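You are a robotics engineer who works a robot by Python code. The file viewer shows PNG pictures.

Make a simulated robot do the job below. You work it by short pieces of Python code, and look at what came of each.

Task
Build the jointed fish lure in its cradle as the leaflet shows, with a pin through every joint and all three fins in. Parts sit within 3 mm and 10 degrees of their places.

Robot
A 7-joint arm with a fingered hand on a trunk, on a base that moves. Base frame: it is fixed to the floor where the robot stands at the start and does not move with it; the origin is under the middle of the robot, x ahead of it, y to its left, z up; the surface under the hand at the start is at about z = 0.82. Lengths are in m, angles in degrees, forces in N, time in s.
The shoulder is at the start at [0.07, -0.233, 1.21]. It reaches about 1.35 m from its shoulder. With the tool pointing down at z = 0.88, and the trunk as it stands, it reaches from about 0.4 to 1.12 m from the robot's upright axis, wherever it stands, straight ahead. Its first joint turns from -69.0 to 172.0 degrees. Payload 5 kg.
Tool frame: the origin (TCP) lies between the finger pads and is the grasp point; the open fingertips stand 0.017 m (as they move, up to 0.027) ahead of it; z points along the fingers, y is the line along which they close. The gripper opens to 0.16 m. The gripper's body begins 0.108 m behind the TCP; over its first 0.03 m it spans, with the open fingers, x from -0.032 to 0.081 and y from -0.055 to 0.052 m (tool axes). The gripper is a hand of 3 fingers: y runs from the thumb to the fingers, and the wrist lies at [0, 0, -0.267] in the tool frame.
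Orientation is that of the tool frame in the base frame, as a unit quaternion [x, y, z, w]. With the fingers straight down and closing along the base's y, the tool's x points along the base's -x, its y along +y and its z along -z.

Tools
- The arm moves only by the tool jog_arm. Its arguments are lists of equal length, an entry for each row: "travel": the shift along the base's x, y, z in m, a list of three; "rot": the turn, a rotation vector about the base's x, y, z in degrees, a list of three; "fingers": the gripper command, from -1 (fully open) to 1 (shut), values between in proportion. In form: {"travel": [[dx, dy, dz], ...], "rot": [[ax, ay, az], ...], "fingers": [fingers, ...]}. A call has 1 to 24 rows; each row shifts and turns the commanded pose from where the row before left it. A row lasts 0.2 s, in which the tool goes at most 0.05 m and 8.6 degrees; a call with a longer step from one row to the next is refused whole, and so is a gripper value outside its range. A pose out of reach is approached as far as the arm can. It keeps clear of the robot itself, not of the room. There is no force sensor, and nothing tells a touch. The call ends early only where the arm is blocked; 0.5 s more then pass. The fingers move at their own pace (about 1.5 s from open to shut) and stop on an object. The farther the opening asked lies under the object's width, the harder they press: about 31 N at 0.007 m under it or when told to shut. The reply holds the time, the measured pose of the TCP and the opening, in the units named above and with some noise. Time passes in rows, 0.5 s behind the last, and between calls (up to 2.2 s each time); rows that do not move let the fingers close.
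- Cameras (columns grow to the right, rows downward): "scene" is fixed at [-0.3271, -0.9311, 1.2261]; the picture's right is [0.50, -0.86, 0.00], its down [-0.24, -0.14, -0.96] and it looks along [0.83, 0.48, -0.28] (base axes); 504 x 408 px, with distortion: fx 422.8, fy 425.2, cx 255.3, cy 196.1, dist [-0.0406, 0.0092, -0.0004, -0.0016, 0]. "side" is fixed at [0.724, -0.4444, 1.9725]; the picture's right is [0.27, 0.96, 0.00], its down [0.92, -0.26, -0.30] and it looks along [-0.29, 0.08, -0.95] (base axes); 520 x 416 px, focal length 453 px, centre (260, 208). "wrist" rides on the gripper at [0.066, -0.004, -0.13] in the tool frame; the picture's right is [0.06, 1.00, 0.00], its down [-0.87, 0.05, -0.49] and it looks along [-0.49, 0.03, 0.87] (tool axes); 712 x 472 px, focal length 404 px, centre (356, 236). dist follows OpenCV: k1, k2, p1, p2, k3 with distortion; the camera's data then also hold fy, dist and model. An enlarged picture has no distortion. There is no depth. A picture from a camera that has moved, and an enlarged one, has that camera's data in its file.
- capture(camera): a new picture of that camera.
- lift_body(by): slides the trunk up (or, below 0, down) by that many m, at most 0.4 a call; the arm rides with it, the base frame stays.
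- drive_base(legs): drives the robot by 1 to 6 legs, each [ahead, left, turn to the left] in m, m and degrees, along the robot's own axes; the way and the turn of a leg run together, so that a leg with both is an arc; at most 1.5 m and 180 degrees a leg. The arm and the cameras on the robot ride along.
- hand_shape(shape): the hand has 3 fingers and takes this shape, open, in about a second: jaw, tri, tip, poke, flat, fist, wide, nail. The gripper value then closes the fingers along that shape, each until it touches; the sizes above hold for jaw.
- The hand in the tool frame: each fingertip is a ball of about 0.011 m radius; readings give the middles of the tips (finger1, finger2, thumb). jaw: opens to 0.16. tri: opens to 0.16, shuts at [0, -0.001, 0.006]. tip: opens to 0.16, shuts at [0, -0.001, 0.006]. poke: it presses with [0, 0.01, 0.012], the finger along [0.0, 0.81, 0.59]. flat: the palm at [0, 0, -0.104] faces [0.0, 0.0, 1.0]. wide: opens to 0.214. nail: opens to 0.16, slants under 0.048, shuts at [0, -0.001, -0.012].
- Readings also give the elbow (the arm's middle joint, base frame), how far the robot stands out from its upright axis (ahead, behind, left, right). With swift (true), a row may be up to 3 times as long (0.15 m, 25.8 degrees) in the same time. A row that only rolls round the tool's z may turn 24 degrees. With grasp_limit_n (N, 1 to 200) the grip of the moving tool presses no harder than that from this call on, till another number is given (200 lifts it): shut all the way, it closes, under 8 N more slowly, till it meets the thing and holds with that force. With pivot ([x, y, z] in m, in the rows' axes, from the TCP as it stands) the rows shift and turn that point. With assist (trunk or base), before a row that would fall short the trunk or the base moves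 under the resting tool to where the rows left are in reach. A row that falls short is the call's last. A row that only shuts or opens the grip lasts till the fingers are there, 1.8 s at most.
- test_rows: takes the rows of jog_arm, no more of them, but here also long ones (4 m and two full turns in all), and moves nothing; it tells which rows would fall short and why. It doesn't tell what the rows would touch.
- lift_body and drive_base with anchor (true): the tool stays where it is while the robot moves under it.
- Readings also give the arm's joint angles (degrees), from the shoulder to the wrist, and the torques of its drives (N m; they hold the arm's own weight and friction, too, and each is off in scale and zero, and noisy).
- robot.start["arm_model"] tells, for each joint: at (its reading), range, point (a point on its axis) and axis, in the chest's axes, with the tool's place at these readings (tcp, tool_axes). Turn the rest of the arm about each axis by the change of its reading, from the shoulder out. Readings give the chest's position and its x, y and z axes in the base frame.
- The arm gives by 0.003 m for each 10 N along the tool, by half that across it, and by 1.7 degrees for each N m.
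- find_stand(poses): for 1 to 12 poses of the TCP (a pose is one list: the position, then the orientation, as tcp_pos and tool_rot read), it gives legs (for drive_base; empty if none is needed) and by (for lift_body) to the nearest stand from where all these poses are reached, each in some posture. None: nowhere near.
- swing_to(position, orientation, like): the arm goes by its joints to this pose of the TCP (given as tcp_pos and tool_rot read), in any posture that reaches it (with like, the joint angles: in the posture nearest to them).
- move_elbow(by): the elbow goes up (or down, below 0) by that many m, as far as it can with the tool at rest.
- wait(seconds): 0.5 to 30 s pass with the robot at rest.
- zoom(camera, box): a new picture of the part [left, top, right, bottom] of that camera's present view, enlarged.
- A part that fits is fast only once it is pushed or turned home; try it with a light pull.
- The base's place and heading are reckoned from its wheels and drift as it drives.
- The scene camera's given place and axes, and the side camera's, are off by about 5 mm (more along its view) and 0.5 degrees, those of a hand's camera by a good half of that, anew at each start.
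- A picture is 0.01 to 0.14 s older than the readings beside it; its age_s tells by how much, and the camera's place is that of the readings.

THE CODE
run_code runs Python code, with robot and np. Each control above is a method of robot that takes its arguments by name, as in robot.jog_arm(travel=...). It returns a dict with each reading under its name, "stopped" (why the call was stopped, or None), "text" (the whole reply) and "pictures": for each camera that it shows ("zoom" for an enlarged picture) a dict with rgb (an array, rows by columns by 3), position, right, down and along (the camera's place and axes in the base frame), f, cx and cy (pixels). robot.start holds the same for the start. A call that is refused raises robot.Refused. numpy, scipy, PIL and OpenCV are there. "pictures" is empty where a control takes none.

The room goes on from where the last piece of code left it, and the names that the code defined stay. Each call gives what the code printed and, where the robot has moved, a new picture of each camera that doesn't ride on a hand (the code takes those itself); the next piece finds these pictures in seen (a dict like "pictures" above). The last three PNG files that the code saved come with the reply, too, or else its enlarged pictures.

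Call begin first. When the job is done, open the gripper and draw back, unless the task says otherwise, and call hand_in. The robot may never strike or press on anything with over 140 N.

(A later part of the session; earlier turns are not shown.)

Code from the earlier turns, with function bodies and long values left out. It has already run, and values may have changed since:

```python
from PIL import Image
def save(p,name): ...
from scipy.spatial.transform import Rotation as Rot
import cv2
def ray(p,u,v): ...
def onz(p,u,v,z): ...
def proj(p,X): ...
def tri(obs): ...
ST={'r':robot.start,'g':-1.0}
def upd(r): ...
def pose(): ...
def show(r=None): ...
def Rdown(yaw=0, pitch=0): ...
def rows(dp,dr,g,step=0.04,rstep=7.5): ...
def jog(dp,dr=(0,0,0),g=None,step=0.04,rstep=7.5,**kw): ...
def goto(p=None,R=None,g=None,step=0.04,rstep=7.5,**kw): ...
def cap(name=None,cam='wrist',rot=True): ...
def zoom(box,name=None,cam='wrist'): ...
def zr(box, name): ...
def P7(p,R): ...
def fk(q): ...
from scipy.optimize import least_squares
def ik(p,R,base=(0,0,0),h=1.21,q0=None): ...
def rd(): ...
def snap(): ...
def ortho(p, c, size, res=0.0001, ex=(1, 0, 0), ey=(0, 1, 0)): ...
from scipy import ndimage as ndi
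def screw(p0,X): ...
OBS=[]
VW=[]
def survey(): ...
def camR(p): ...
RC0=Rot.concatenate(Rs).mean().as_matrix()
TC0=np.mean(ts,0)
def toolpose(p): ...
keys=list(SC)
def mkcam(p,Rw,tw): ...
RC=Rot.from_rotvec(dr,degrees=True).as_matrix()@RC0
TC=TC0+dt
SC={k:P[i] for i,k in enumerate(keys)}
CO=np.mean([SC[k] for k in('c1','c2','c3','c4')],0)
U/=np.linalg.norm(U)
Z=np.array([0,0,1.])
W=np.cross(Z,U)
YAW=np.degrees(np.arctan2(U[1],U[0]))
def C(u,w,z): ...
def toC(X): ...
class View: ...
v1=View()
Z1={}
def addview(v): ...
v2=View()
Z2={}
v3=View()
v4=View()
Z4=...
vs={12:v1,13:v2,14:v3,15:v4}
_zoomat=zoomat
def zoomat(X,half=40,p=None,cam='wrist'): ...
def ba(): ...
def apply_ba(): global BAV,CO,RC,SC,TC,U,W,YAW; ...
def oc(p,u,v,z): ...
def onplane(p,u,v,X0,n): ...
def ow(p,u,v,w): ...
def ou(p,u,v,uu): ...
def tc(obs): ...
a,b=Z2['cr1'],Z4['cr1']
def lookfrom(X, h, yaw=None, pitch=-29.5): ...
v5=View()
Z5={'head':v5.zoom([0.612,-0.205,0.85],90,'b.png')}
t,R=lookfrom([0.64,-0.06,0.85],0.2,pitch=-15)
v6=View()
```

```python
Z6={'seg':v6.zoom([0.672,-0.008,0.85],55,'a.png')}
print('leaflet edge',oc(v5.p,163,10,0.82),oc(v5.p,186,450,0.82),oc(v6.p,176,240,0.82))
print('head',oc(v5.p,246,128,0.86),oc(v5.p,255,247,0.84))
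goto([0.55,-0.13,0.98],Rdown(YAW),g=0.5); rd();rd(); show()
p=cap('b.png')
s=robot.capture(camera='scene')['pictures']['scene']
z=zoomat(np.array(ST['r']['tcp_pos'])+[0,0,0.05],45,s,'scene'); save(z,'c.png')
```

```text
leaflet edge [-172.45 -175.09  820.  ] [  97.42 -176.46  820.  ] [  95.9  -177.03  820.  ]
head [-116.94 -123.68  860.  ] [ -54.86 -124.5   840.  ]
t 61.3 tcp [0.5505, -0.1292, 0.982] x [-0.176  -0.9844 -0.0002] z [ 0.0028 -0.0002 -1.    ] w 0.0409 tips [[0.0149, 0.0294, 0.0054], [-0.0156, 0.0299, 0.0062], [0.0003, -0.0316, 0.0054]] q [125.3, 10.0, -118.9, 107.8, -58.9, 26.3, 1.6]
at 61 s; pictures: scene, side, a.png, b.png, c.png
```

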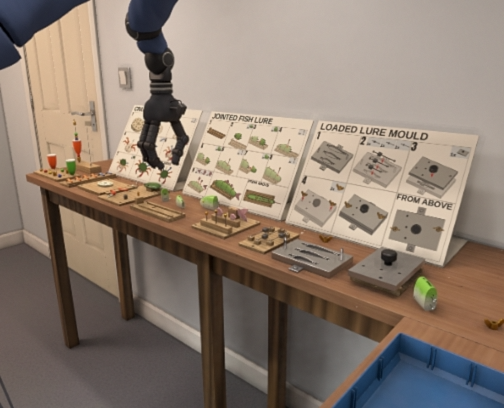

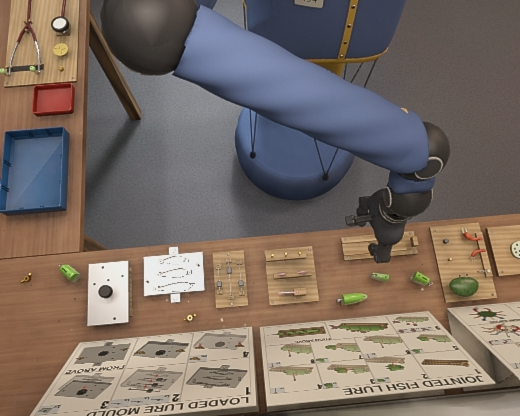

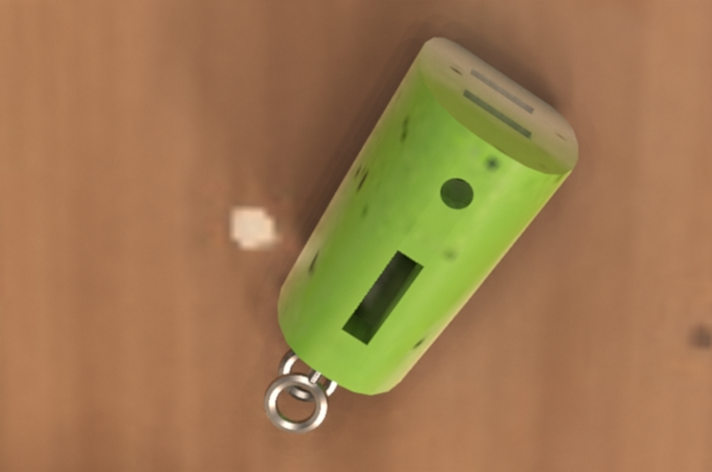

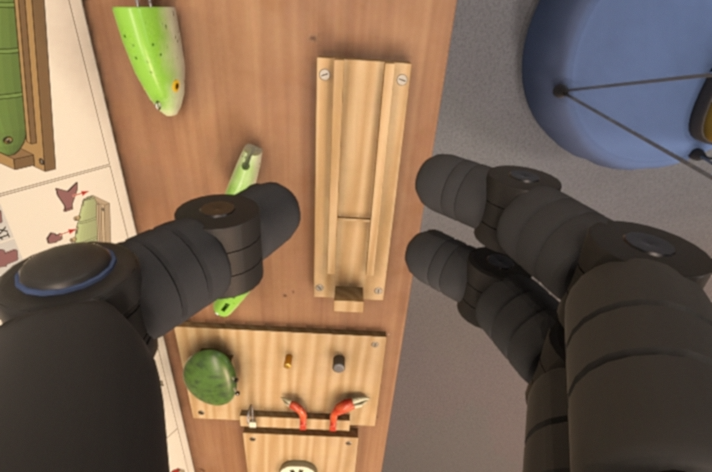

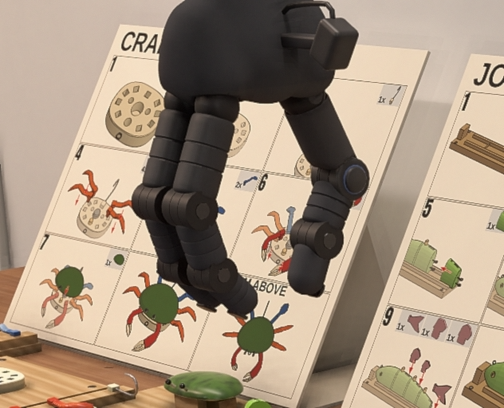

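```python
def sceneat(X,half=40,name=None,cam='scene'):
    s=robot.capture(camera=cam)['pictures'][cam]
    if cam=='scene':
        s=dict(s)
    z=zoomat(X,half,s,cam)
    if name: save(z,name)
    return z
def grip(g,**kw):
    ST['g']=g
    r=upd(robot.jog_arm(travel=[[0,0,0]],rot=[[0,0,0]],fingers=[float(g)],**kw)); return r
def gw(w): return 1-2*w/0.16
goto([0.50,-0.13,1.0],Rdown(YAW+40))
ims=[]
for sh in ['tip','tri','nail']:
    r=upd(robot.hand_shape(shape=sh)); grip(gw(0.008)); rd(); print(sh,ST['r']['grip_width'],ST['r']['fingertips'])
    p=cap(); z=sceneat(np.array(ST['r']['tcp_pos'])+[0,0,0.04],36)
    im=np.zeros((472,712+504,3),'uint8'); im[:,:712]=p['rgb']; im[:408,712:]=z['rgb']; ims.append(im)
for n,im in zip('abc',ims): Image.fromarray(im).save(n+'.png')
```

```text
tip 0.0089 [[0.0147, 0.0139, 0.0055], [-0.0152, 0.0136, 0.0065], [0.0003, -0.0158, 0.0036]]
tri 0.0069 [[0.0152, 0.0146, 0.0062], [-0.0152, 0.0143, 0.0058], [0.0004, -0.0161, 0.0043]]
nail 0.0085 [[0.015, 0.0151, -0.0117], [-0.015, 0.0157, -0.0118], [-0.0004, -0.0159, -0.0129]]
at 78 s; pictures: scene, side, a.png, b.png, c.png
```

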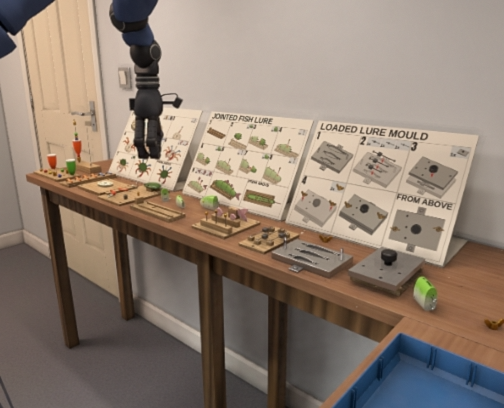

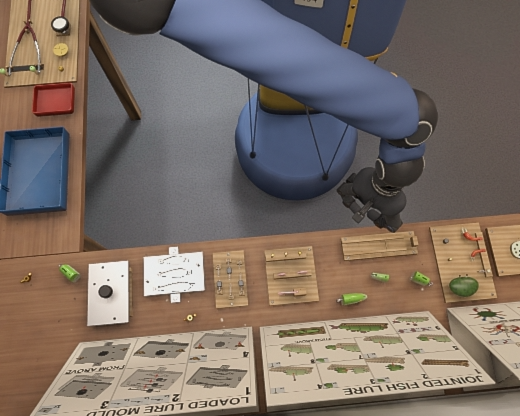

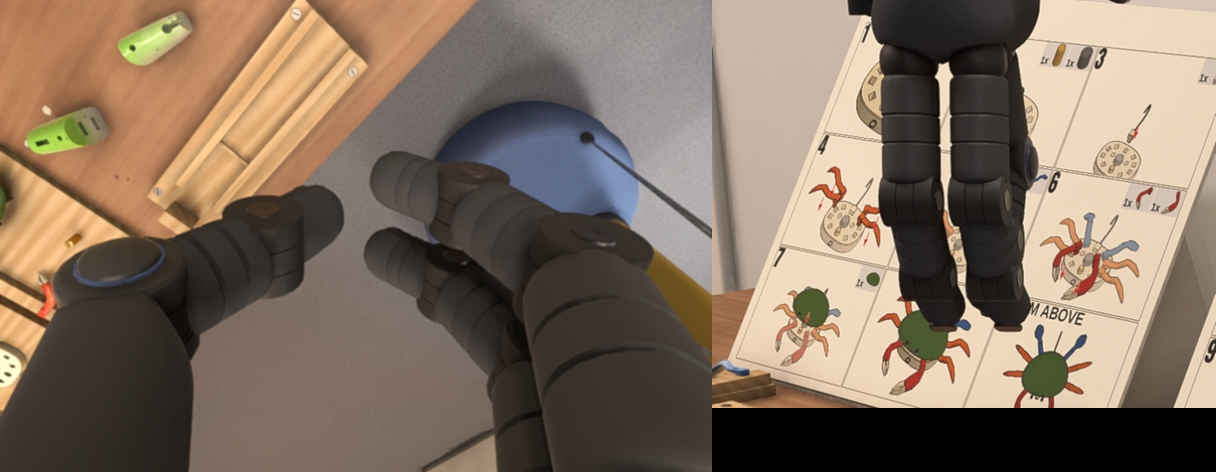

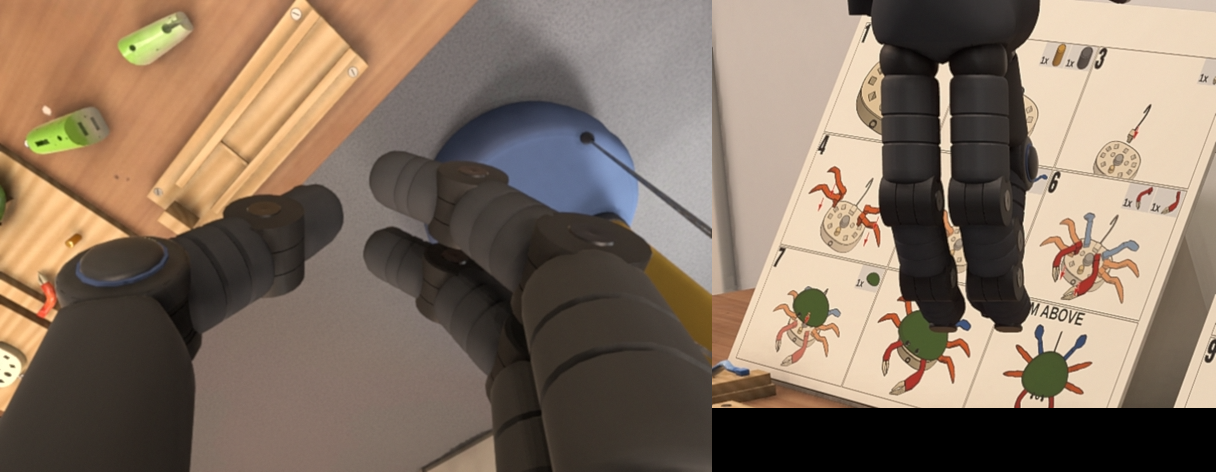

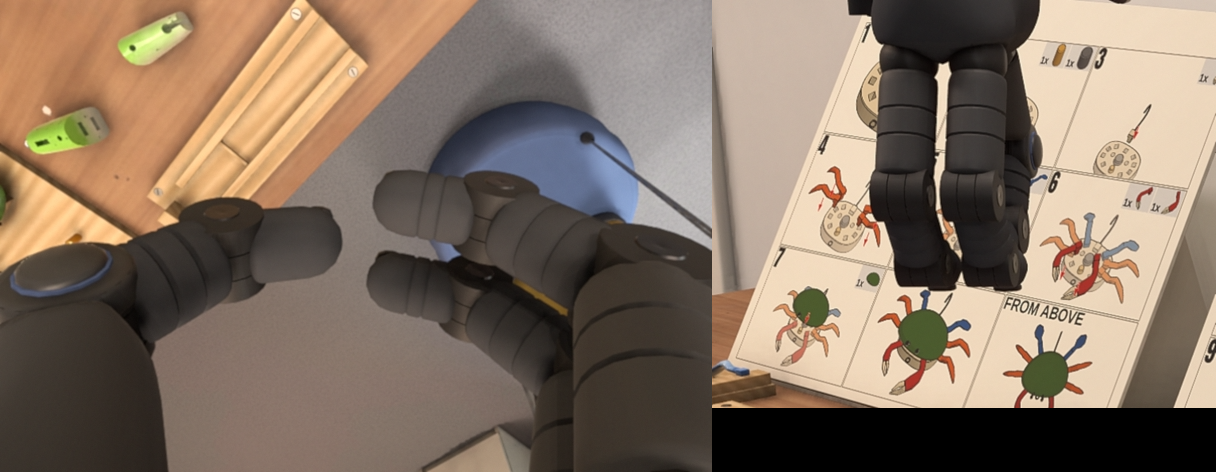

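```python
ims=[]
for sh in ['nail','tip','jaw']:
    r=upd(robot.hand_shape(shape=sh)); grip(1.0); rd(); print(sh,ST['r']['grip_width'],ST['r']['fingertips'])
    p=cap(); z=zoom([270,130,450,310]); 
    ims.append(z['rgb'])
for n,im in zip('abc',ims): Image.fromarray(im).save(n+'.png')
print(ST['r']['text'])
```

```text
nail 0.0003 [[0.0149, 0.0064, -0.0113], [-0.0152, 0.0061, -0.0112], [0.0002, -0.0104, -0.0131]]
tip 0.0 [[0.0145, 0.0064, 0.0066], [-0.0141, 0.0077, 0.0064], [-0.0004, -0.0097, 0.0042]]
jaw 0.0 [[0.0158, 0.0047, 0.0048], [-0.0145, 0.005, 0.0052], [-0.0002, -0.0081, 0.0037]]
clock: 99.5
tcp_pos: [0.5008, -0.1299, 1.0003]
tool_rot: [0.867, -0.499, 0.0, -0.001]
grip_width: 0.0
shape: jaw
fingertips: [[0.0158, 0.0047, 0.0048], [-0.0145, 0.005, 0.0052], [-0.0002, -0.0081, 0.0037]]
joint angles: [130.5, 11.0, -120.6, 114.8, -54.0, 27.1, -32.8]
joint torques: [45.96, 4.64, 11.22, -3.6, 0.23, 0.06, 0.09]
elbow: [0.2867, -0.4617, 1.5562]
trunk travel left (down, up): [-0.6, 0.34]
robot x, y, heading: [-0.1263, -0.0354, -14.5]
stands out: [0.703, 0.28, 0.28, 0.401]
chest position: [-0.1213, -0.0376, 1.2091]
chest axes: [[0.9678, -0.2517, -0.0043], [0.2517, 0.9678, 0.002], [0.0036, -0.003, 1.0]]
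at 99 s; pictures: scene, side, a.png, b.png, c.png
```

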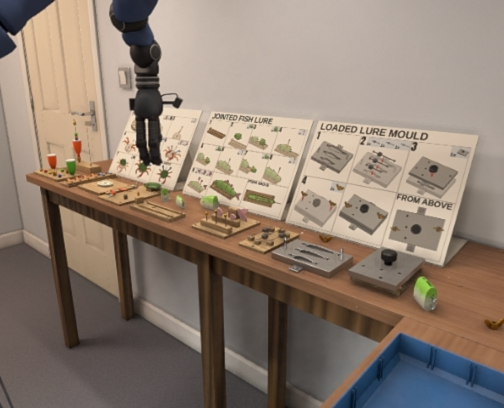

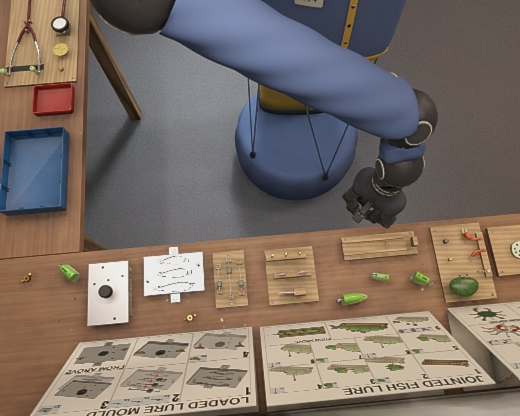

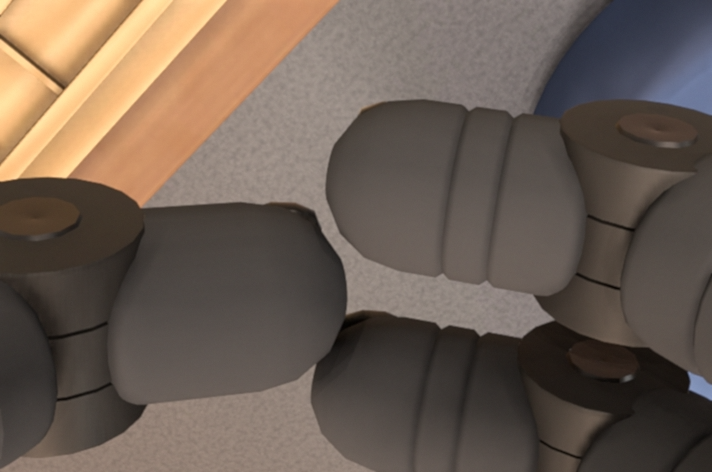

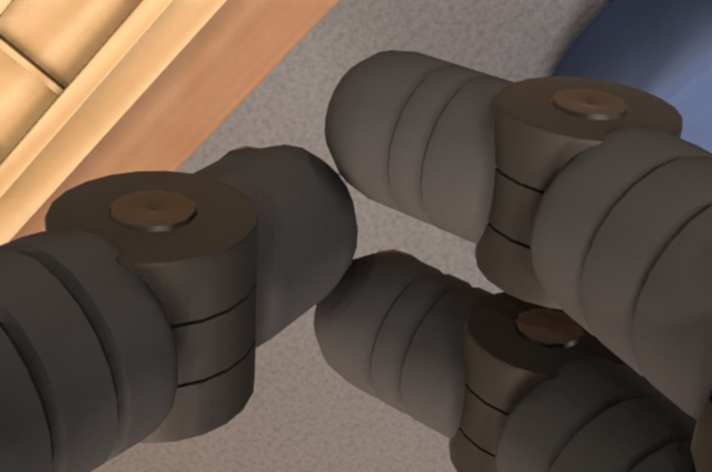

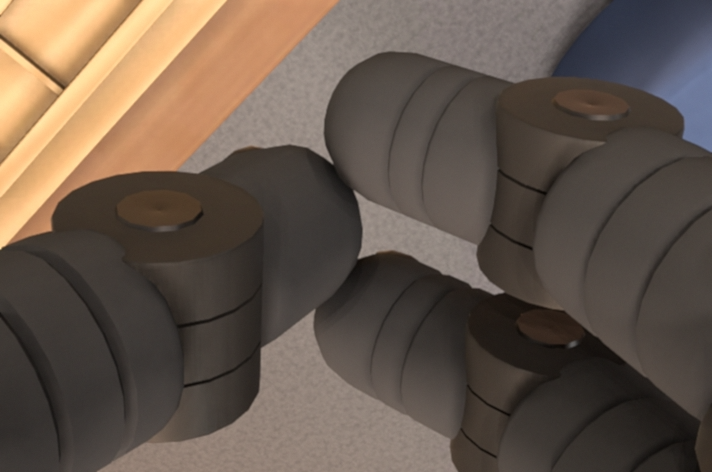

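```python
def toolcam(p=None):
    return mkcam(p or VW[0][0],RC,TC)
tcam=toolcam()
for n,uv,x in [('thumb knuckle',(62,272),0.014),('thumb knuckle edge',(0,290),0.014),('thumb dip',(213,210),0.012),('f1 knuckle',(645,243),0.028),('f1 dip',(520,178),0.027)]:
    print(n,onplane(tcam,*uv,[x,0,0],np.array([1.,0,0]))*1000)
grip(gw(0.045))
goto(C(-0.075,-0.10,0.93),Rdown(YAW)); v7=View(); save(v7.p,'a.png')
Z7={'head':v7.zoom(C(-0.093,-0.124,0.845),95,'b.png')}
goto(C(-0.17,-0.10,0.93),Rdown(YAW)); v8=View(); 
Z8={'head':v8.zoom(C(-0.093,-0.124,0.845),70,'c.png')}; show()
```

```text
thumb knuckle [ 14.     -63.6191 -54.881 ]
thumb knuckle edge [ 14.     -71.3652 -61.7836]
thumb dip [ 12.     -43.1563 -18.1041]
f1 knuckle [ 28.      58.2886 -53.8789]
f1 dip [ 27.      45.4991 -16.9129]
view ['c1', 'c3', 'c4', 'k1'] corr [ 0.41  0.02  0.04  0.08 -0.04 -0.03] res 0.04 tcp(u,w,z) [-73.45 -99.23 927.48]
view ['c2', 'c4', 'r1'] corr [-0.15  0.74 -0.05  0.01 -0.    0.03] res 0.01 tcp(u,w,z) [-171.19  -99.63  932.87]
t 104.3 tcp [0.6247, -0.2604, 0.9327] x [-0.1733 -0.9849 -0.0026] z [-0.0026  0.0031 -1.    ] w 0.0449 tips [[0.015, 0.0321, 0.0068], [-0.015, 0.0329, 0.0055], [0.0002, -0.0342, 0.006]] q [121.6, 15.3, -127.6, 99.1, -57.4, 25.5, -13.4]
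at 104 s; pictures: scene, side, a.png, b.png, c.png
```

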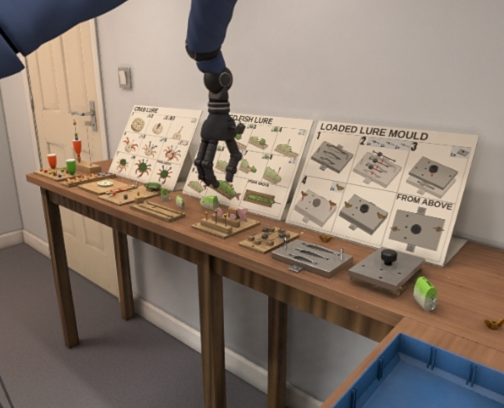

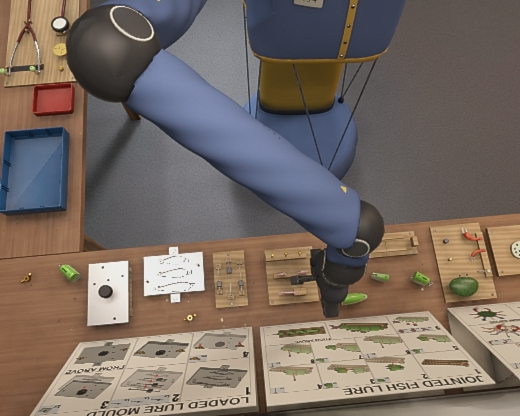

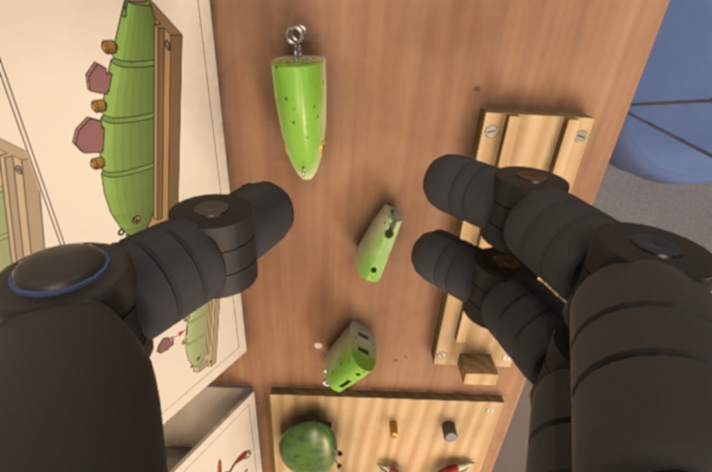

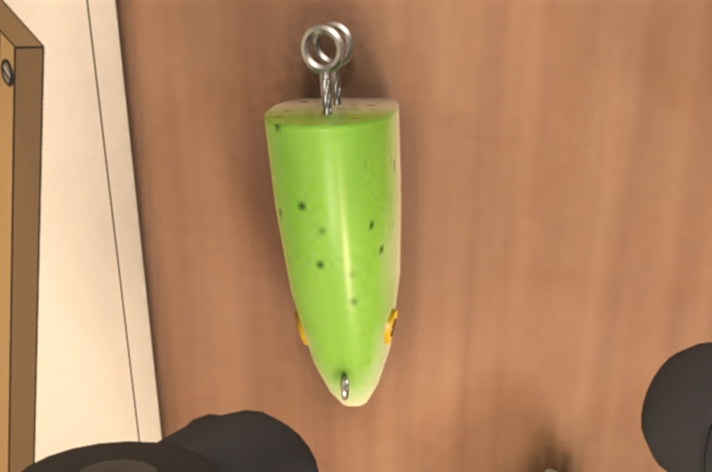

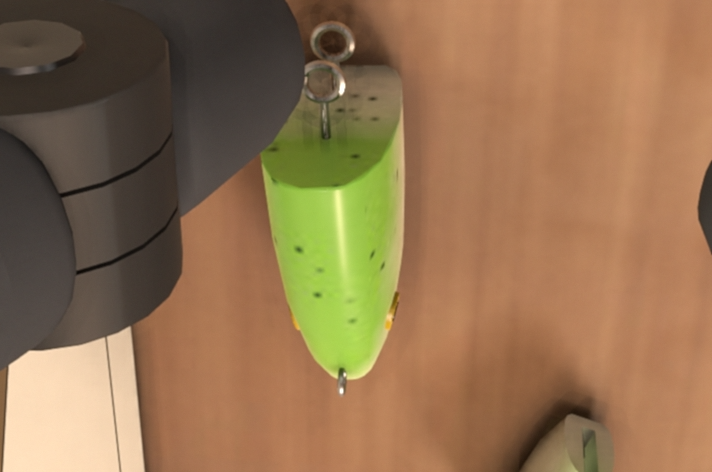

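```python
def speck(p,u,v,r=7):
    g=p['rgb'][...,1].astype(float)
    for it in range(3):
        y,x=np.mgrid[int(v)-r:int(v)+r+1,int(u)-r:int(u)+r+1]
        y=np.clip(y,0,g.shape[0]-1);x=np.clip(x,0,g.shape[1]-1)
        a=g[y,x]; edge=np.ones_like(a,bool);edge[1:-1,1:-1]=False
        A=np.c_[x[edge],y[edge],np.ones(edge.sum())];c=np.linalg.lstsq(A,a[edge],rcond=None)[0]
        d=c[0]*x+c[1]*y+c[2]-a; w=np.clip(d-0.35*d.max(),0,None)
        u,v=(w*x).sum()/w.sum()+.5,(w*y).sum()/w.sum()+.5
    return u,v
a,b,c=Z7['head'],Z8['head'],Z5['head']
HF={}
HF['ru']=tc([(a,323,48),(b,324,81),(c,66,176)]);HF['rl']=tc([(a,333,42),(b,333,42),(c,90,181)])
for n,uvs in dict(A=[(301,206),(298,249),(33,323)],B=[(320,264),(317,295),(54,385)],C=[(371,225),(372,255),(111,346)],D=[(381,249),(382,266),(125,374)]).items():
    HF[n]=tc([(p,*speck(p,*uv)) for p,uv in zip((a,b,c),uvs)])
HF['nr']=tc([(a,345,386),(b,342,382),(v5.p,247,237)]);HF['root']=tc([(a,327,114),(b,326,137),(c,71,240)])
print('nose',tc([(a,354,406),(v5.p,255,247.5)]))
print('rear top',ou(b,322,188,-0.1178),'rear widths',ou(a,265,117,-0.1175),ou(a,399,104,-0.118),ou(c,3,240,-0.1175) ,'bottom',oc(b,387,67,0.82))
# old side view of the head, for its profile
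p=Z2['head']
print(tc([(Z2['head'],536,233),(Z4['head'],431,62)]), tc([(Z2['head'],607,140),(Z4['head'],461,168)]),tc([(Z2['head'],98,248),(Z1['head'],*proj(Z1['head'],onz(Z2['head'],98,248,0.8455)))]))
```

```text
[-127.57 -130.02  848.38] [array([ 0. , -0.4]), array([-1.4,  0.4]), array([1.3, 0.1])]
[-127.63 -129.98  832.65] [array([0.6, 0.5]), array([ 0.2, -0.3]), array([-0.9, -0.2])]
[-102.24 -132.41  863.23] [array([ 0. , -0.2]), array([ 0.3, -0.1]), array([-0.4,  0.2])]
[ -91.28 -129.53  861.28] [array([ 0. , -0.2]), array([ 0.3, -0.1]), array([-0.4,  0.3])]
[ -98.52 -120.1   858.22] [array([ 0. , -0.2]), array([ 0.3, -0. ]), array([-0.3,  0.2])]
[ -93.04 -118.53  853.8 ] [array([ 0. , -0.2]), array([ 0.3, -0.1]), array([-0.3,  0.2])]
[ -63.44 -126.1   851.54] [array([0.3, 0.4]), array([ 0.9, -0.5]), array([-0.5, -0. ])]
[-116.38 -129.52  848.28] [array([-0.1, -0.3]), array([-0.1,  0.1]), array([0.2, 0.2])]
[ -52.9  -125.76  835.34] [array([ 0.8, -1.1]), array([-0.4,  0.4])]
nose [ 0.6718 -0.1476  0.8353]
rear top [-117.8  -127.87  867.5 ] rear widths [-117.5  -137.63  867.6 ] [-118.   -116.45  840.31] [-117.5  -103.48  967.03] bottom [-116.58 -120.94  820.  ]
[-93.91 -64.52 851.16] [array([-0.5,  0.3]), array([0.2, 0.6])]
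[-85.14 -62.46 836.41] [array([-0.2,  0.1]), array([0.1, 0.2])]
[-157.68  -83.07  845.5 ] [array([-0., -0.]), array([ 0., -0.])]
[ 0.6043 -0.1771  0.8512] [ 0.6038 -0.1681  0.8364] [ 0.6112 -0.2432  0.8455]
at 104 s; pictures: none, as the robot has not moved
```

```python
rg=toC(onz(Z2['head'],98,248,0.8484)); print('ring-nose',np.linalg.norm(rg[:2]*1000-[-85.14,-62.46]))
def frame(o,ax):
    ax=np.array(ax,float);ax[2]=0;ax/=np.linalg.norm(ax); return np.array(o,float),np.c_[ax,np.cross(Z,ax),Z]
ax=HF['nr']-(HF['ru']+HF['rl'])/2
o=HF['root'].copy();o[2]=0.82
HO,HR=frame(o,ax)
HM={k:(X-HO)@HR for k,X in HF.items()}; print({k:(x*1000).round(1) for k,x in HM.items()})
def rerr(R,Rm): return (R*Rot.from_matrix(Rm).inv()).as_rotvec(degrees=True)
def step_to(v,t,R,step=0.03,**kw):
    return jog(np.array(t)-v.t,rerr(R,v.R),step=step,**kw)
def servo(t,R,n=3,tol=0.0003,step=0.03,v=None,**kw):
    v=v or View(quiet=True,**kw)
    for i in range(n):
        if np.linalg.norm(t-v.t)<tol and np.linalg.norm(rerr(R,v.R))<0.25: break
        step_to(v,t,R,step); v=View(quiet=True,**kw)
        print('err uwz',(toC(v.t)-toC(t)).round(5)*1000,'rot',(-rerr(R,v.R)).round(2),[k for k,_ in v.obs])
    return v
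yaw=np.degrees(np.arctan2(HR[1,0],HR[0,0])); print(yaw-YAW)
Gt=HO+HR@[0.021,0.0008,0.0265]; GR=Rdown(yaw-1.5)
grip(gw(0.042))
v=servo(Gt+[0,0,0.065],GR); save(v.p,'a.png')
```

```text
ring-nose 72.77505481124486
{'ru': array([-11.2,   0.2,  28.4]), 'rl': array([-11.3,   0.2,  12.6]), 'A': array([13.9, -3.7, 43.2]), 'B': array([25.1, -1.5, 41.3]), 'C': array([18.4,  8.3, 38.2]), 'D': array([24. ,  9.5, 33.8]), 'nr': array([53.1,  0.2, 31.5]), 'root': array([ 0. ,  0. , 28.3])}
3.4798702142528413
err uwz [-0.12 -1.72 -1.17] rot [-0.1   0.03 -0.31] ['c4', 'k1']
err uwz [ 0.53  0.47 -0.31] rot [-0.05  0.15  0.22] ['c4', 'k1']
err uwz [ 0.35 -0.45 -0.29] rot [ 0.31 -0.1   0.23] ['c4', 'k1']
at 109 s; pictures: scene, side, a.png
```

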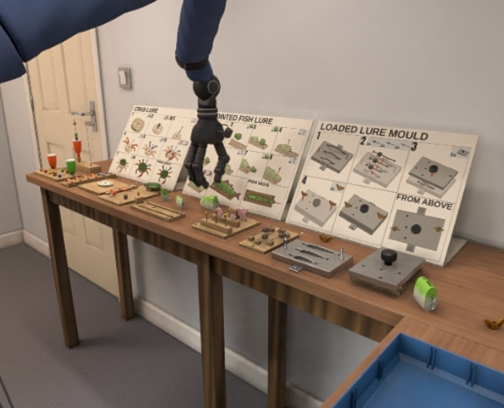

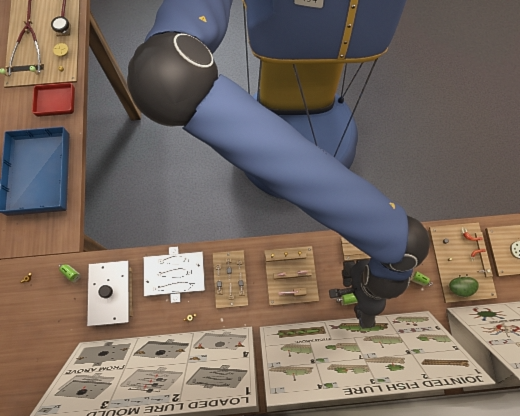

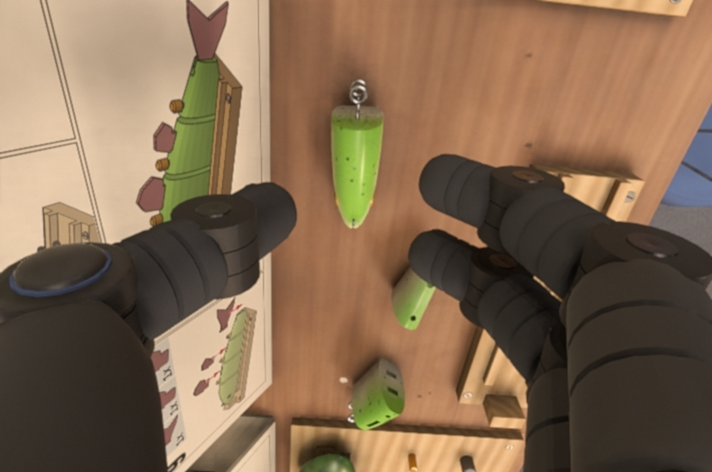

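```python
def overlay(p,pts,name=None,col=(255,0,0),im=None,r=3):
    im=np.ascontiguousarray(p['rgb']).copy() if im is None else im
    for X in pts:
        u,v=proj(p,X); cv2.circle(im,(int((u-.5)*16),int((v-.5)*16)),r*16,col,1,cv2.LINE_AA,4)
    if name: Image.fromarray(im).save(name)
    return im
z=v.zoom(HO+HR@[0.025,0,0.03],90); overlay(z,HF.values(),'a.png')
e=[np.linalg.norm(np.array(speck(z,*proj(z,HF[k])))-proj(z,HF[k])) for k in 'ABCD']; print(e)
if max(e)<8:
    step_to(v,Gt,GR,step=0.012); v=View(); 
    overlay(v.p,HF.values(),'b.png'); print((toC(v.t)-toC(Gt))*1000)
    sceneat(Gt+[0,0,0.02],36,'c.png')
```

```text
[np.float64(0.7659197933353937), np.float64(0.5966699284680976), np.float64(0.8330266384969819), np.float64(3.012042105689486)]
view [] corr [0. 0. 0. 0. 0. 0.] res None tcp(u,w,z) [ -96.94 -125.86  846.3 ]
[-1.4685  1.5857 -0.2001]
at 111 s; pictures: scene, side, a.png, b.png, c.png
```

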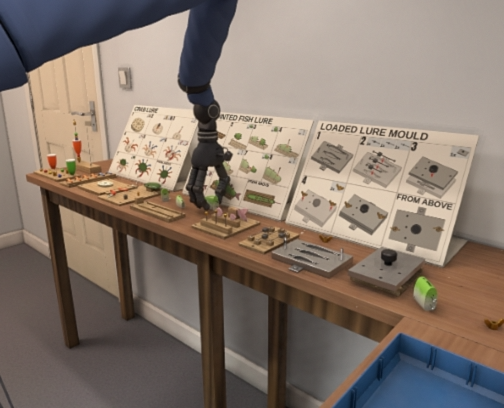

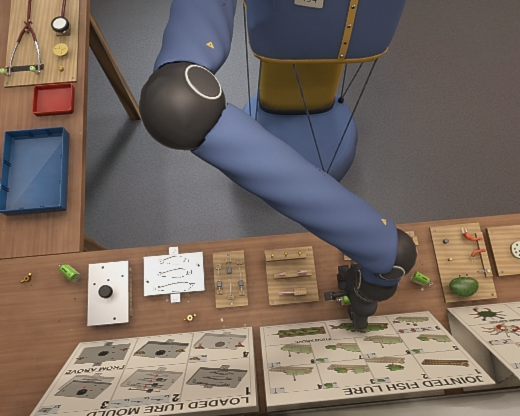

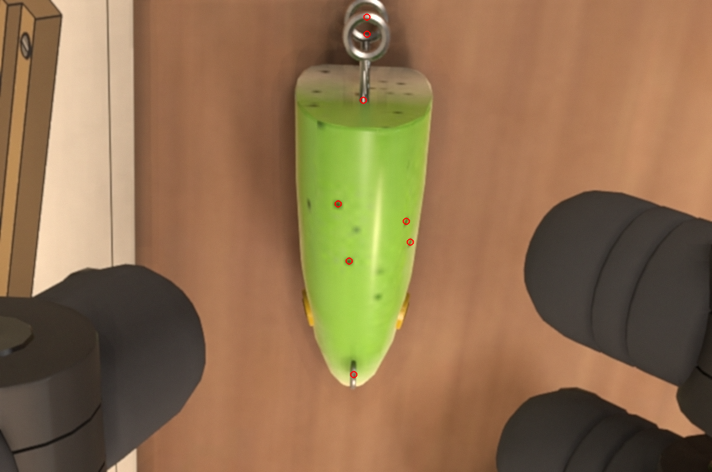

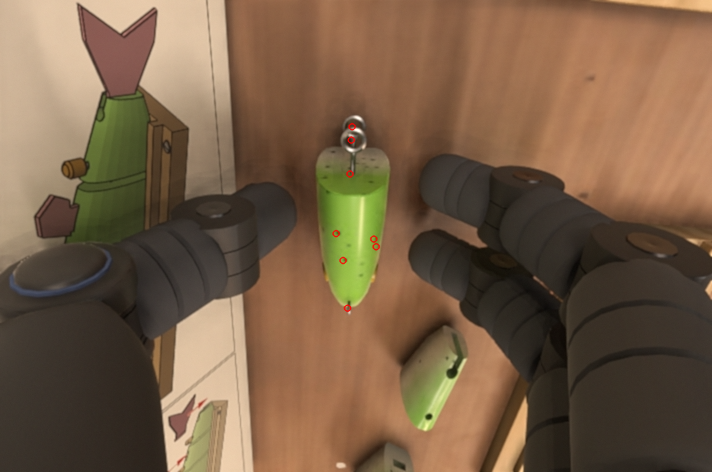

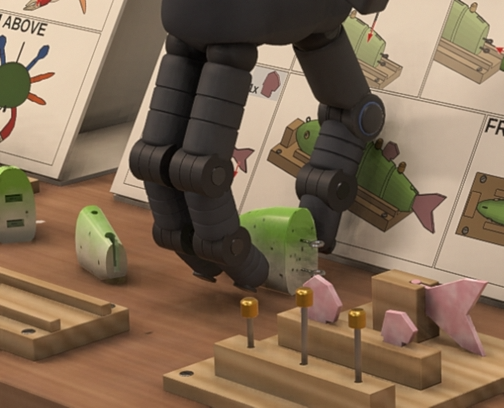

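```python
HB=[250,100,460,330]
z0=v.box(HB,'a.png')
r=grip(1.0,grasp_limit_n=10); rd(); show(); 
v=View(); z1=v.box(HB,'b.png')
jog([0,0,0.02],step=0.007); v=View(); z2=v.box(HB,'c.png'); show()
```

```text
t 113.4 tcp [0.6648, -0.1909, 0.8467] x [-0.148  -0.989  -0.0004] z [ 0.0056 -0.0004 -1.    ] w 0.0218 tips [[0.0154, 0.019, 0.0056], [-0.0144, 0.0179, 0.0062], [-0.0001, -0.023, 0.0037]] q [114.0, 7.3, -128.1, 91.7, -54.6, 22.2, -12.6]
view [] corr [0. 0. 0. 0. 0. 0.] res None tcp(u,w,z) [ -96.94 -125.86  846.2 ]
view ['c4'] corr [-0.01 -0.21 -0.4  -0.02 -0.01  0.  ] res 0.0 tcp(u,w,z) [ -96.18 -126.43  865.55]
t 115.3 tcp [0.6654, -0.1897, 0.8653] x [-0.1467 -0.9892 -0.0004] z [ 0.0056 -0.0004 -1.    ] w 0.0218 tips [[0.0154, 0.019, 0.0056], [-0.0144, 0.0179, 0.0062], [-0.0001, -0.023, 0.0037]] q [115.2, 7.5, -127.4, 91.9, -55.5, 23.3, -12.7]
at 115 s; pictures: scene, side, a.png, b.png, c.png
```

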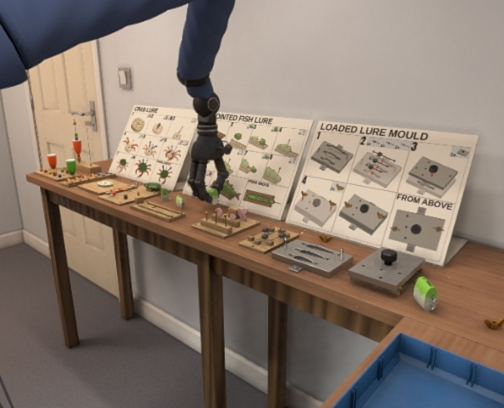

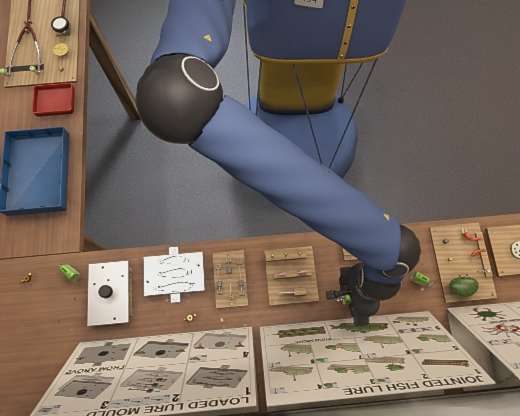

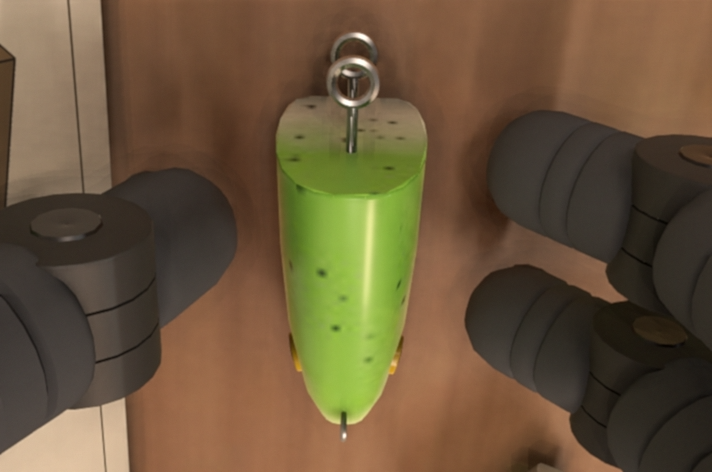

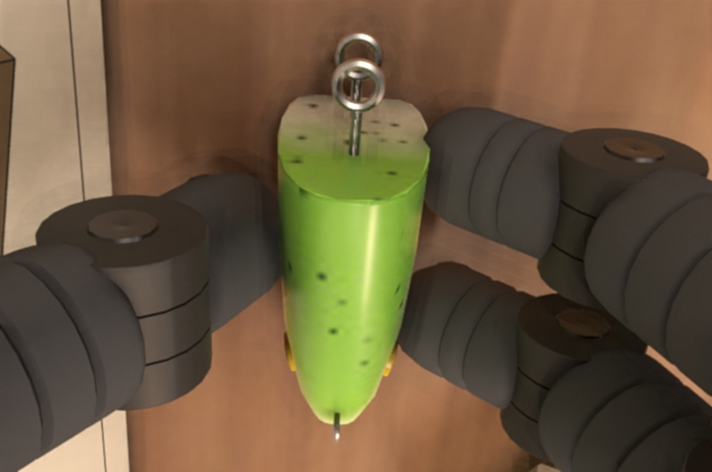

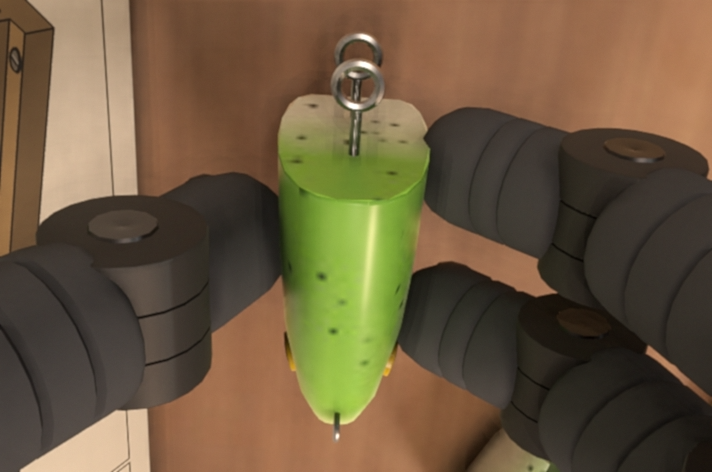

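```python
def pnp(ztool,M,obs,o0,R0,sp=(1.5,1.5,0.7),sr=(1.5,1.5,3),spx=0.7,quiet=False):
    # ztool: picture with camera pose in the frame wanted; part pose (o,R); priors in part axes, mm and deg
    def P(x): return o0+R0@x[:3]*1e-3,R0@Rot.from_rotvec(x[3:],degrees=True).as_matrix()
    def f(x):
        o,R=P(x); return np.r_[np.ravel([(proj(ztool,o+R@M[k])-uv)/spx for k,uv in obs.items()]),x[:3]/sp,x[3:]/sr]
    s=least_squares(f,np.zeros(6)); sd=np.sqrt(np.diag(np.linalg.inv(s.jac.T@s.jac)))
    if not quiet: print('pnp',s.x.round(2),'sd',sd.round(2),'res',(s.fun[:-6]*spx).round(1))
    return P(s.x)
Rg=GR.as_matrix(); o0=(HO-Gt)@Rg; R0=Rg.T@HR
ob0={'ru':(353,82),'rl':(354,54),'root':(352,152),'nr':(344,425),'A':speck(z0,321,272),'B':speck(z0,335,328)}
o1,R1=pnp(toolcam(z0),HM,ob0,o0,R0,sp=(1,1,0.6),sr=(.3,.3,.3))
ob={'ru':(357,86),'rl':(358.5,55),'root':(356,155),'nr':(337,427),'A':speck(z2,321,276),'B':speck(z2,333,331)}
HELD=pnp(toolcam(z2),HM,ob,o1,R1,sp=(1,1,0.3),sr=(1,1,3)); print(HELD)
def toolfor(o,R,held=None):
    ho,hR=held or HELD
    Rt=R@hR.T; return o-Rt@ho,Rot.from_matrix(Rt)
CR=np.c_[U,W,Z]; ZB=0.8315
Tt,TR=toolfor(C(0.0193,0,ZB),CR); print(toC(Tt),TR.as_matrix())
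jog([0,0,0.05]); 
goto(Tt+[0,0,0.06],TR); v=servo(Tt+[0,0,0.03],TR); save(v.p,'a.png'); z3=v.box(HB,'b.png')
```

```text
pnp [ 1.28 -1.05 -0.2   0.06  0.23  0.17] sd [0.17 0.12 0.26 0.21 0.19 0.12] res [ 0.6 -0.1  0.5  0.3 -1.5 -0.8 -0.1  0.3  0.4  0.3  0.1 -0. ]
pnp [ 0.08  0.42  0.45  0.    0.56 -1.76] sd [0.16 0.16 0.21 0.3  0.22 0.15] res [ 1.5 -0.4  0.5  1.6 -3.  -0.5  0.3 -0.6  0.4  0.   0.2 -0.2]
(array([ 0.0196, -0.0019,  0.0262]), array([[-0.9999, -0.0015, -0.0138],
       [-0.0015,  1.    , -0.0009],
       [ 0.0138, -0.0009, -0.9999]]))
[0.0385 0.002  0.858 ] [[-0.1757 -0.9844  0.0034]
 [-0.9844  0.1757  0.0135]
 [-0.0138 -0.0009 -0.9999]]
err uwz [-0.15 -1.32 -0.23] rot [ 0.05 -0.06 -0.02] ['k1']
err uwz [0.26 0.37 0.77] rot [ 0.07 -0.09 -0.01] ['k1']
err uwz [ 1.13  1.06 -0.49] rot [-0.02 -0.07 -0.11] ['k1']
at 121 s; pictures: scene, side, a.png, b.png
```

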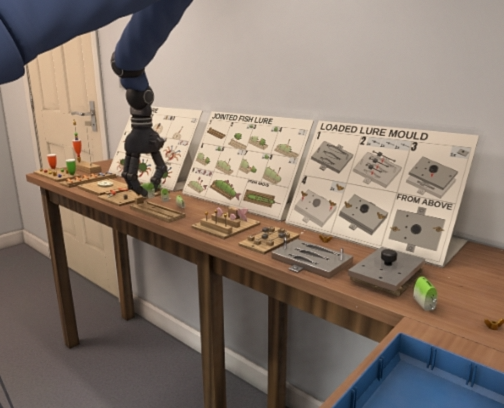

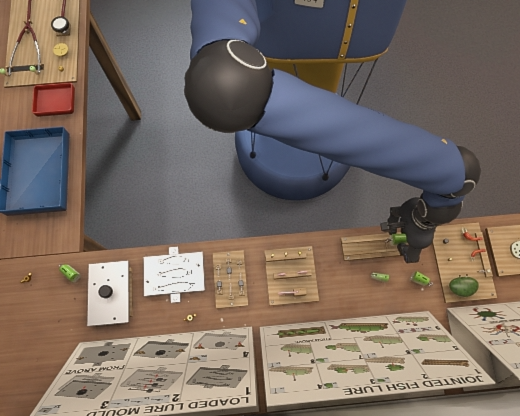

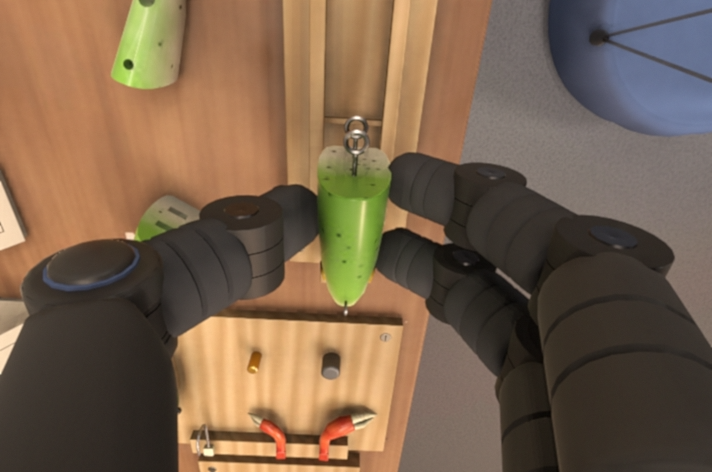

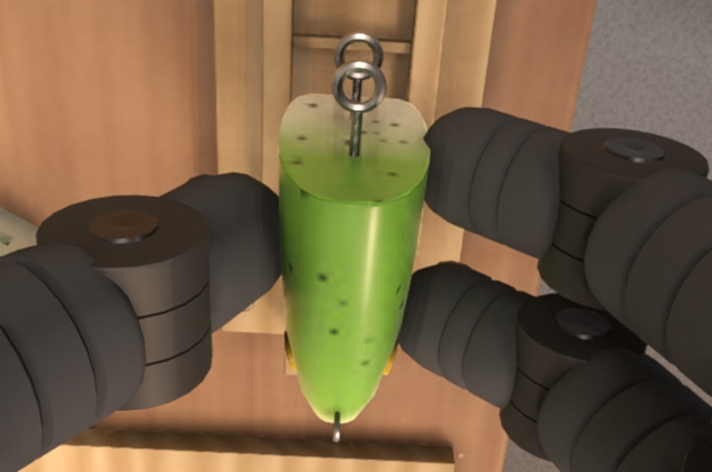

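```python
def Cm(u,w,z): return C(u*1e-3,w*1e-3,z*1e-3)
EDG={'bl':(Cm(-92,-30,831.5),Cm(92,-30,831.5)),'br':(Cm(-92,30,831.5),Cm(92,30,831.5)),
     'rl':(Cm(-92,-19,837.5),Cm(63,-19,837.5)),'rr':(Cm(-92,19,837.5),Cm(63,19,837.5)),
     'fl':(Cm(95,-28,831.5),Cm(95,-16,831.5)),'fr':(Cm(95,16,831.5),Cm(95,28,831.5)),
     'e1':(Cm(-95,-28,831.5),Cm(-95,-22,831.5)),'e2':(Cm(-95,22,831.5),Cm(-95,28,831.5)),'e3':(Cm(-95,-10,831.5),Cm(-95,10,831.5))}
def edgeobs(p,EDG,rng=4,sp=0.002):
    im=p['rgb'].astype('float32'); out=[]; H,Wd=im.shape[:2]
    s=np.arange(-rng-2,rng+2.01,0.25)
    for k,(A,B) in EDG.items():
        n=max(2,int(np.linalg.norm(B-A)/sp)); d=(B-A)/np.linalg.norm(B-A)
        for X in np.linspace(A,B,n):
            if (X-p['position'])@p['along']<0.03: continue
            uv=proj(p,X)
            if not(8<uv[0]<Wd-8 and 8<uv[1]<H-8): continue
            t=proj(p,X+d*1e-3)-uv;t/=np.linalg.norm(t);nn=np.array([-t[1],t[0]])
            G=(uv+s[None,:,None]*nn+np.arange(-2,3)[:,None,None]*t-0.5).astype('float32')
            pr=cv2.remap(im,G[...,0],G[...,1],cv2.INTER_CUBIC)
            rb=(pr[...,0]-pr[...,2])/(pr[...,0]+5); rg=(pr[...,0]-pr[...,1])/(pr[...,0]+5)
            if rb.min()<0.25 or rg.min()<0.06: continue
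            pr=pr.mean(0).mean(-1); g=np.abs(ndi.gaussian_filter1d(pr,2.0,order=1))*4
            i=8+int(g[8:-8].argmax())
            if g[i]<3.5 or i in(8,len(g)-9): continue
            off=s[i]+0.25*0.5*(g[i-1]-g[i+1])/(g[i-1]-2*g[i]+g[i+1])
            out.append((k,X,uv+off*nn,nn,off))
    return out
for i in [0,2,3,4,5,7,8,10,15]:
    t,R=BAV[i]; p=mkcam(VW[i][0],R@RC,t+R@TC); o=edgeobs(p,EDG)
    print(i,{k:(round(float(np.median([x[4] for x in o if x[0]==k])),2),round(float(np.std([x[4] for x in o if x[0]==k])),2),sum(x[0]==k for x in o)) for k in EDG if any(x[0]==k for x in o)})
```

```text
0 {'bl': (-0.02, 0.38, 89), 'br': (-0.13, 0.37, 89), 'rl': (-0.43, 0.12, 74), 'rr': (-0.01, 0.1, 77), 'fl': (-1.38, 1.45, 6), 'fr': (0.09, 0.01, 6), 'e1': (-0.03, 0.25, 3), 'e2': (-0.21, 0.06, 3), 'e3': (-0.08, 0.1, 10)}
2 {'bl': (0.08, 0.15, 88), 'br': (-0.01, 0.08, 90), 'rl': (-0.38, 0.13, 74), 'rr': (0.44, 0.17, 77), 'fl': (0.08, 0.04, 6), 'fr': (0.07, 0.04, 6), 'e1': (-0.02, 0.09, 3), 'e2': (-0.23, 0.08, 3), 'e3': (-0.15, 0.1, 10)}
3 {'bl': (0.05, 0.15, 88), 'br': (0.01, 0.08, 88), 'rl': (-0.44, 0.19, 74), 'rr': (0.27, 0.29, 74), 'fl': (0.05, 0.03, 6), 'fr': (0.17, 0.13, 6), 'e1': (0.04, 0.06, 3), 'e2': (-0.07, 0.04, 3), 'e3': (-0.08, 0.09, 10)}
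4 {'bl': (-0.12, 0.12, 75), 'br': (0.1, 0.09, 77), 'rl': (-0.62, 0.12, 62), 'rr': (0.27, 0.28, 62), 'fl': (0.07, 0.08, 6), 'fr': (0.06, 0.05, 6)}
5 {'bl': (0.16, 0.32, 89), 'br': (0.06, 0.08, 92), 'rl': (-0.39, 0.2, 77), 'rr': (0.31, 0.48, 77), 'fl': (-0.02, 0.17, 5), 'fr': (0.02, 0.02, 6), 'e1': (-0.13, 0.04, 3), 'e2': (-0.11, 0.03, 3), 'e3': (-0.14, 0.09, 10)}
7 {'bl': (0.08, 0.14, 88), 'br': (0.07, 0.07, 88), 'rl': (-0.42, 0.09, 76), 'rr': (0.12, 0.25, 74), 'fl': (0.15, 0.05, 6), 'fr': (0.05, 0.04, 6), 'e1': (0.01, 0.09, 3), 'e2': (-0.31, 0.18, 3), 'e3': (-0.21, 0.07, 10)}
8 {'bl': (0.18, 0.13, 86), 'br': (0.11, 0.1, 89), 'rl': (0.02, 0.08, 77), 'rr': (0.15, 0.29, 73), 'fl': (0.13, 0.1, 6), 'fr': (0.02, 0.04, 5), 'e1': (0.01, 0.06, 3), 'e2': (-0.0, 0.09, 3), 'e3': (-0.04, 0.05, 10)}
10 {'bl': (0.08, 0.13, 85), 'br': (0.01, 0.13, 86), 'rl': (-0.46, 0.19, 73), 'rr': (0.3, 0.48, 72), 'fl': (0.09, 0.05, 6), 'fr': (0.06, 0.02, 6), 'e1': (0.09, 0.09, 3), 'e2': (-0.08, 0.14, 3), 'e3': (-0.01, 0.07, 10)}
15 {'bl': (-0.03, 0.15, 84), 'br': (0.06, 0.1, 85), 'rl': (-0.42, 0.15, 74), 'rr': (0.36, 0.28, 73), 'fl': (0.22, 0.07, 6), 'fr': (0.11, 0.12, 6), 'e1': (0.01, 0.03, 3), 'e2': (0.04, 0.01, 3), 'e3': (-0.02, 0.11, 10)}
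at 121 s; pictures: none, as the robot has not moved
```

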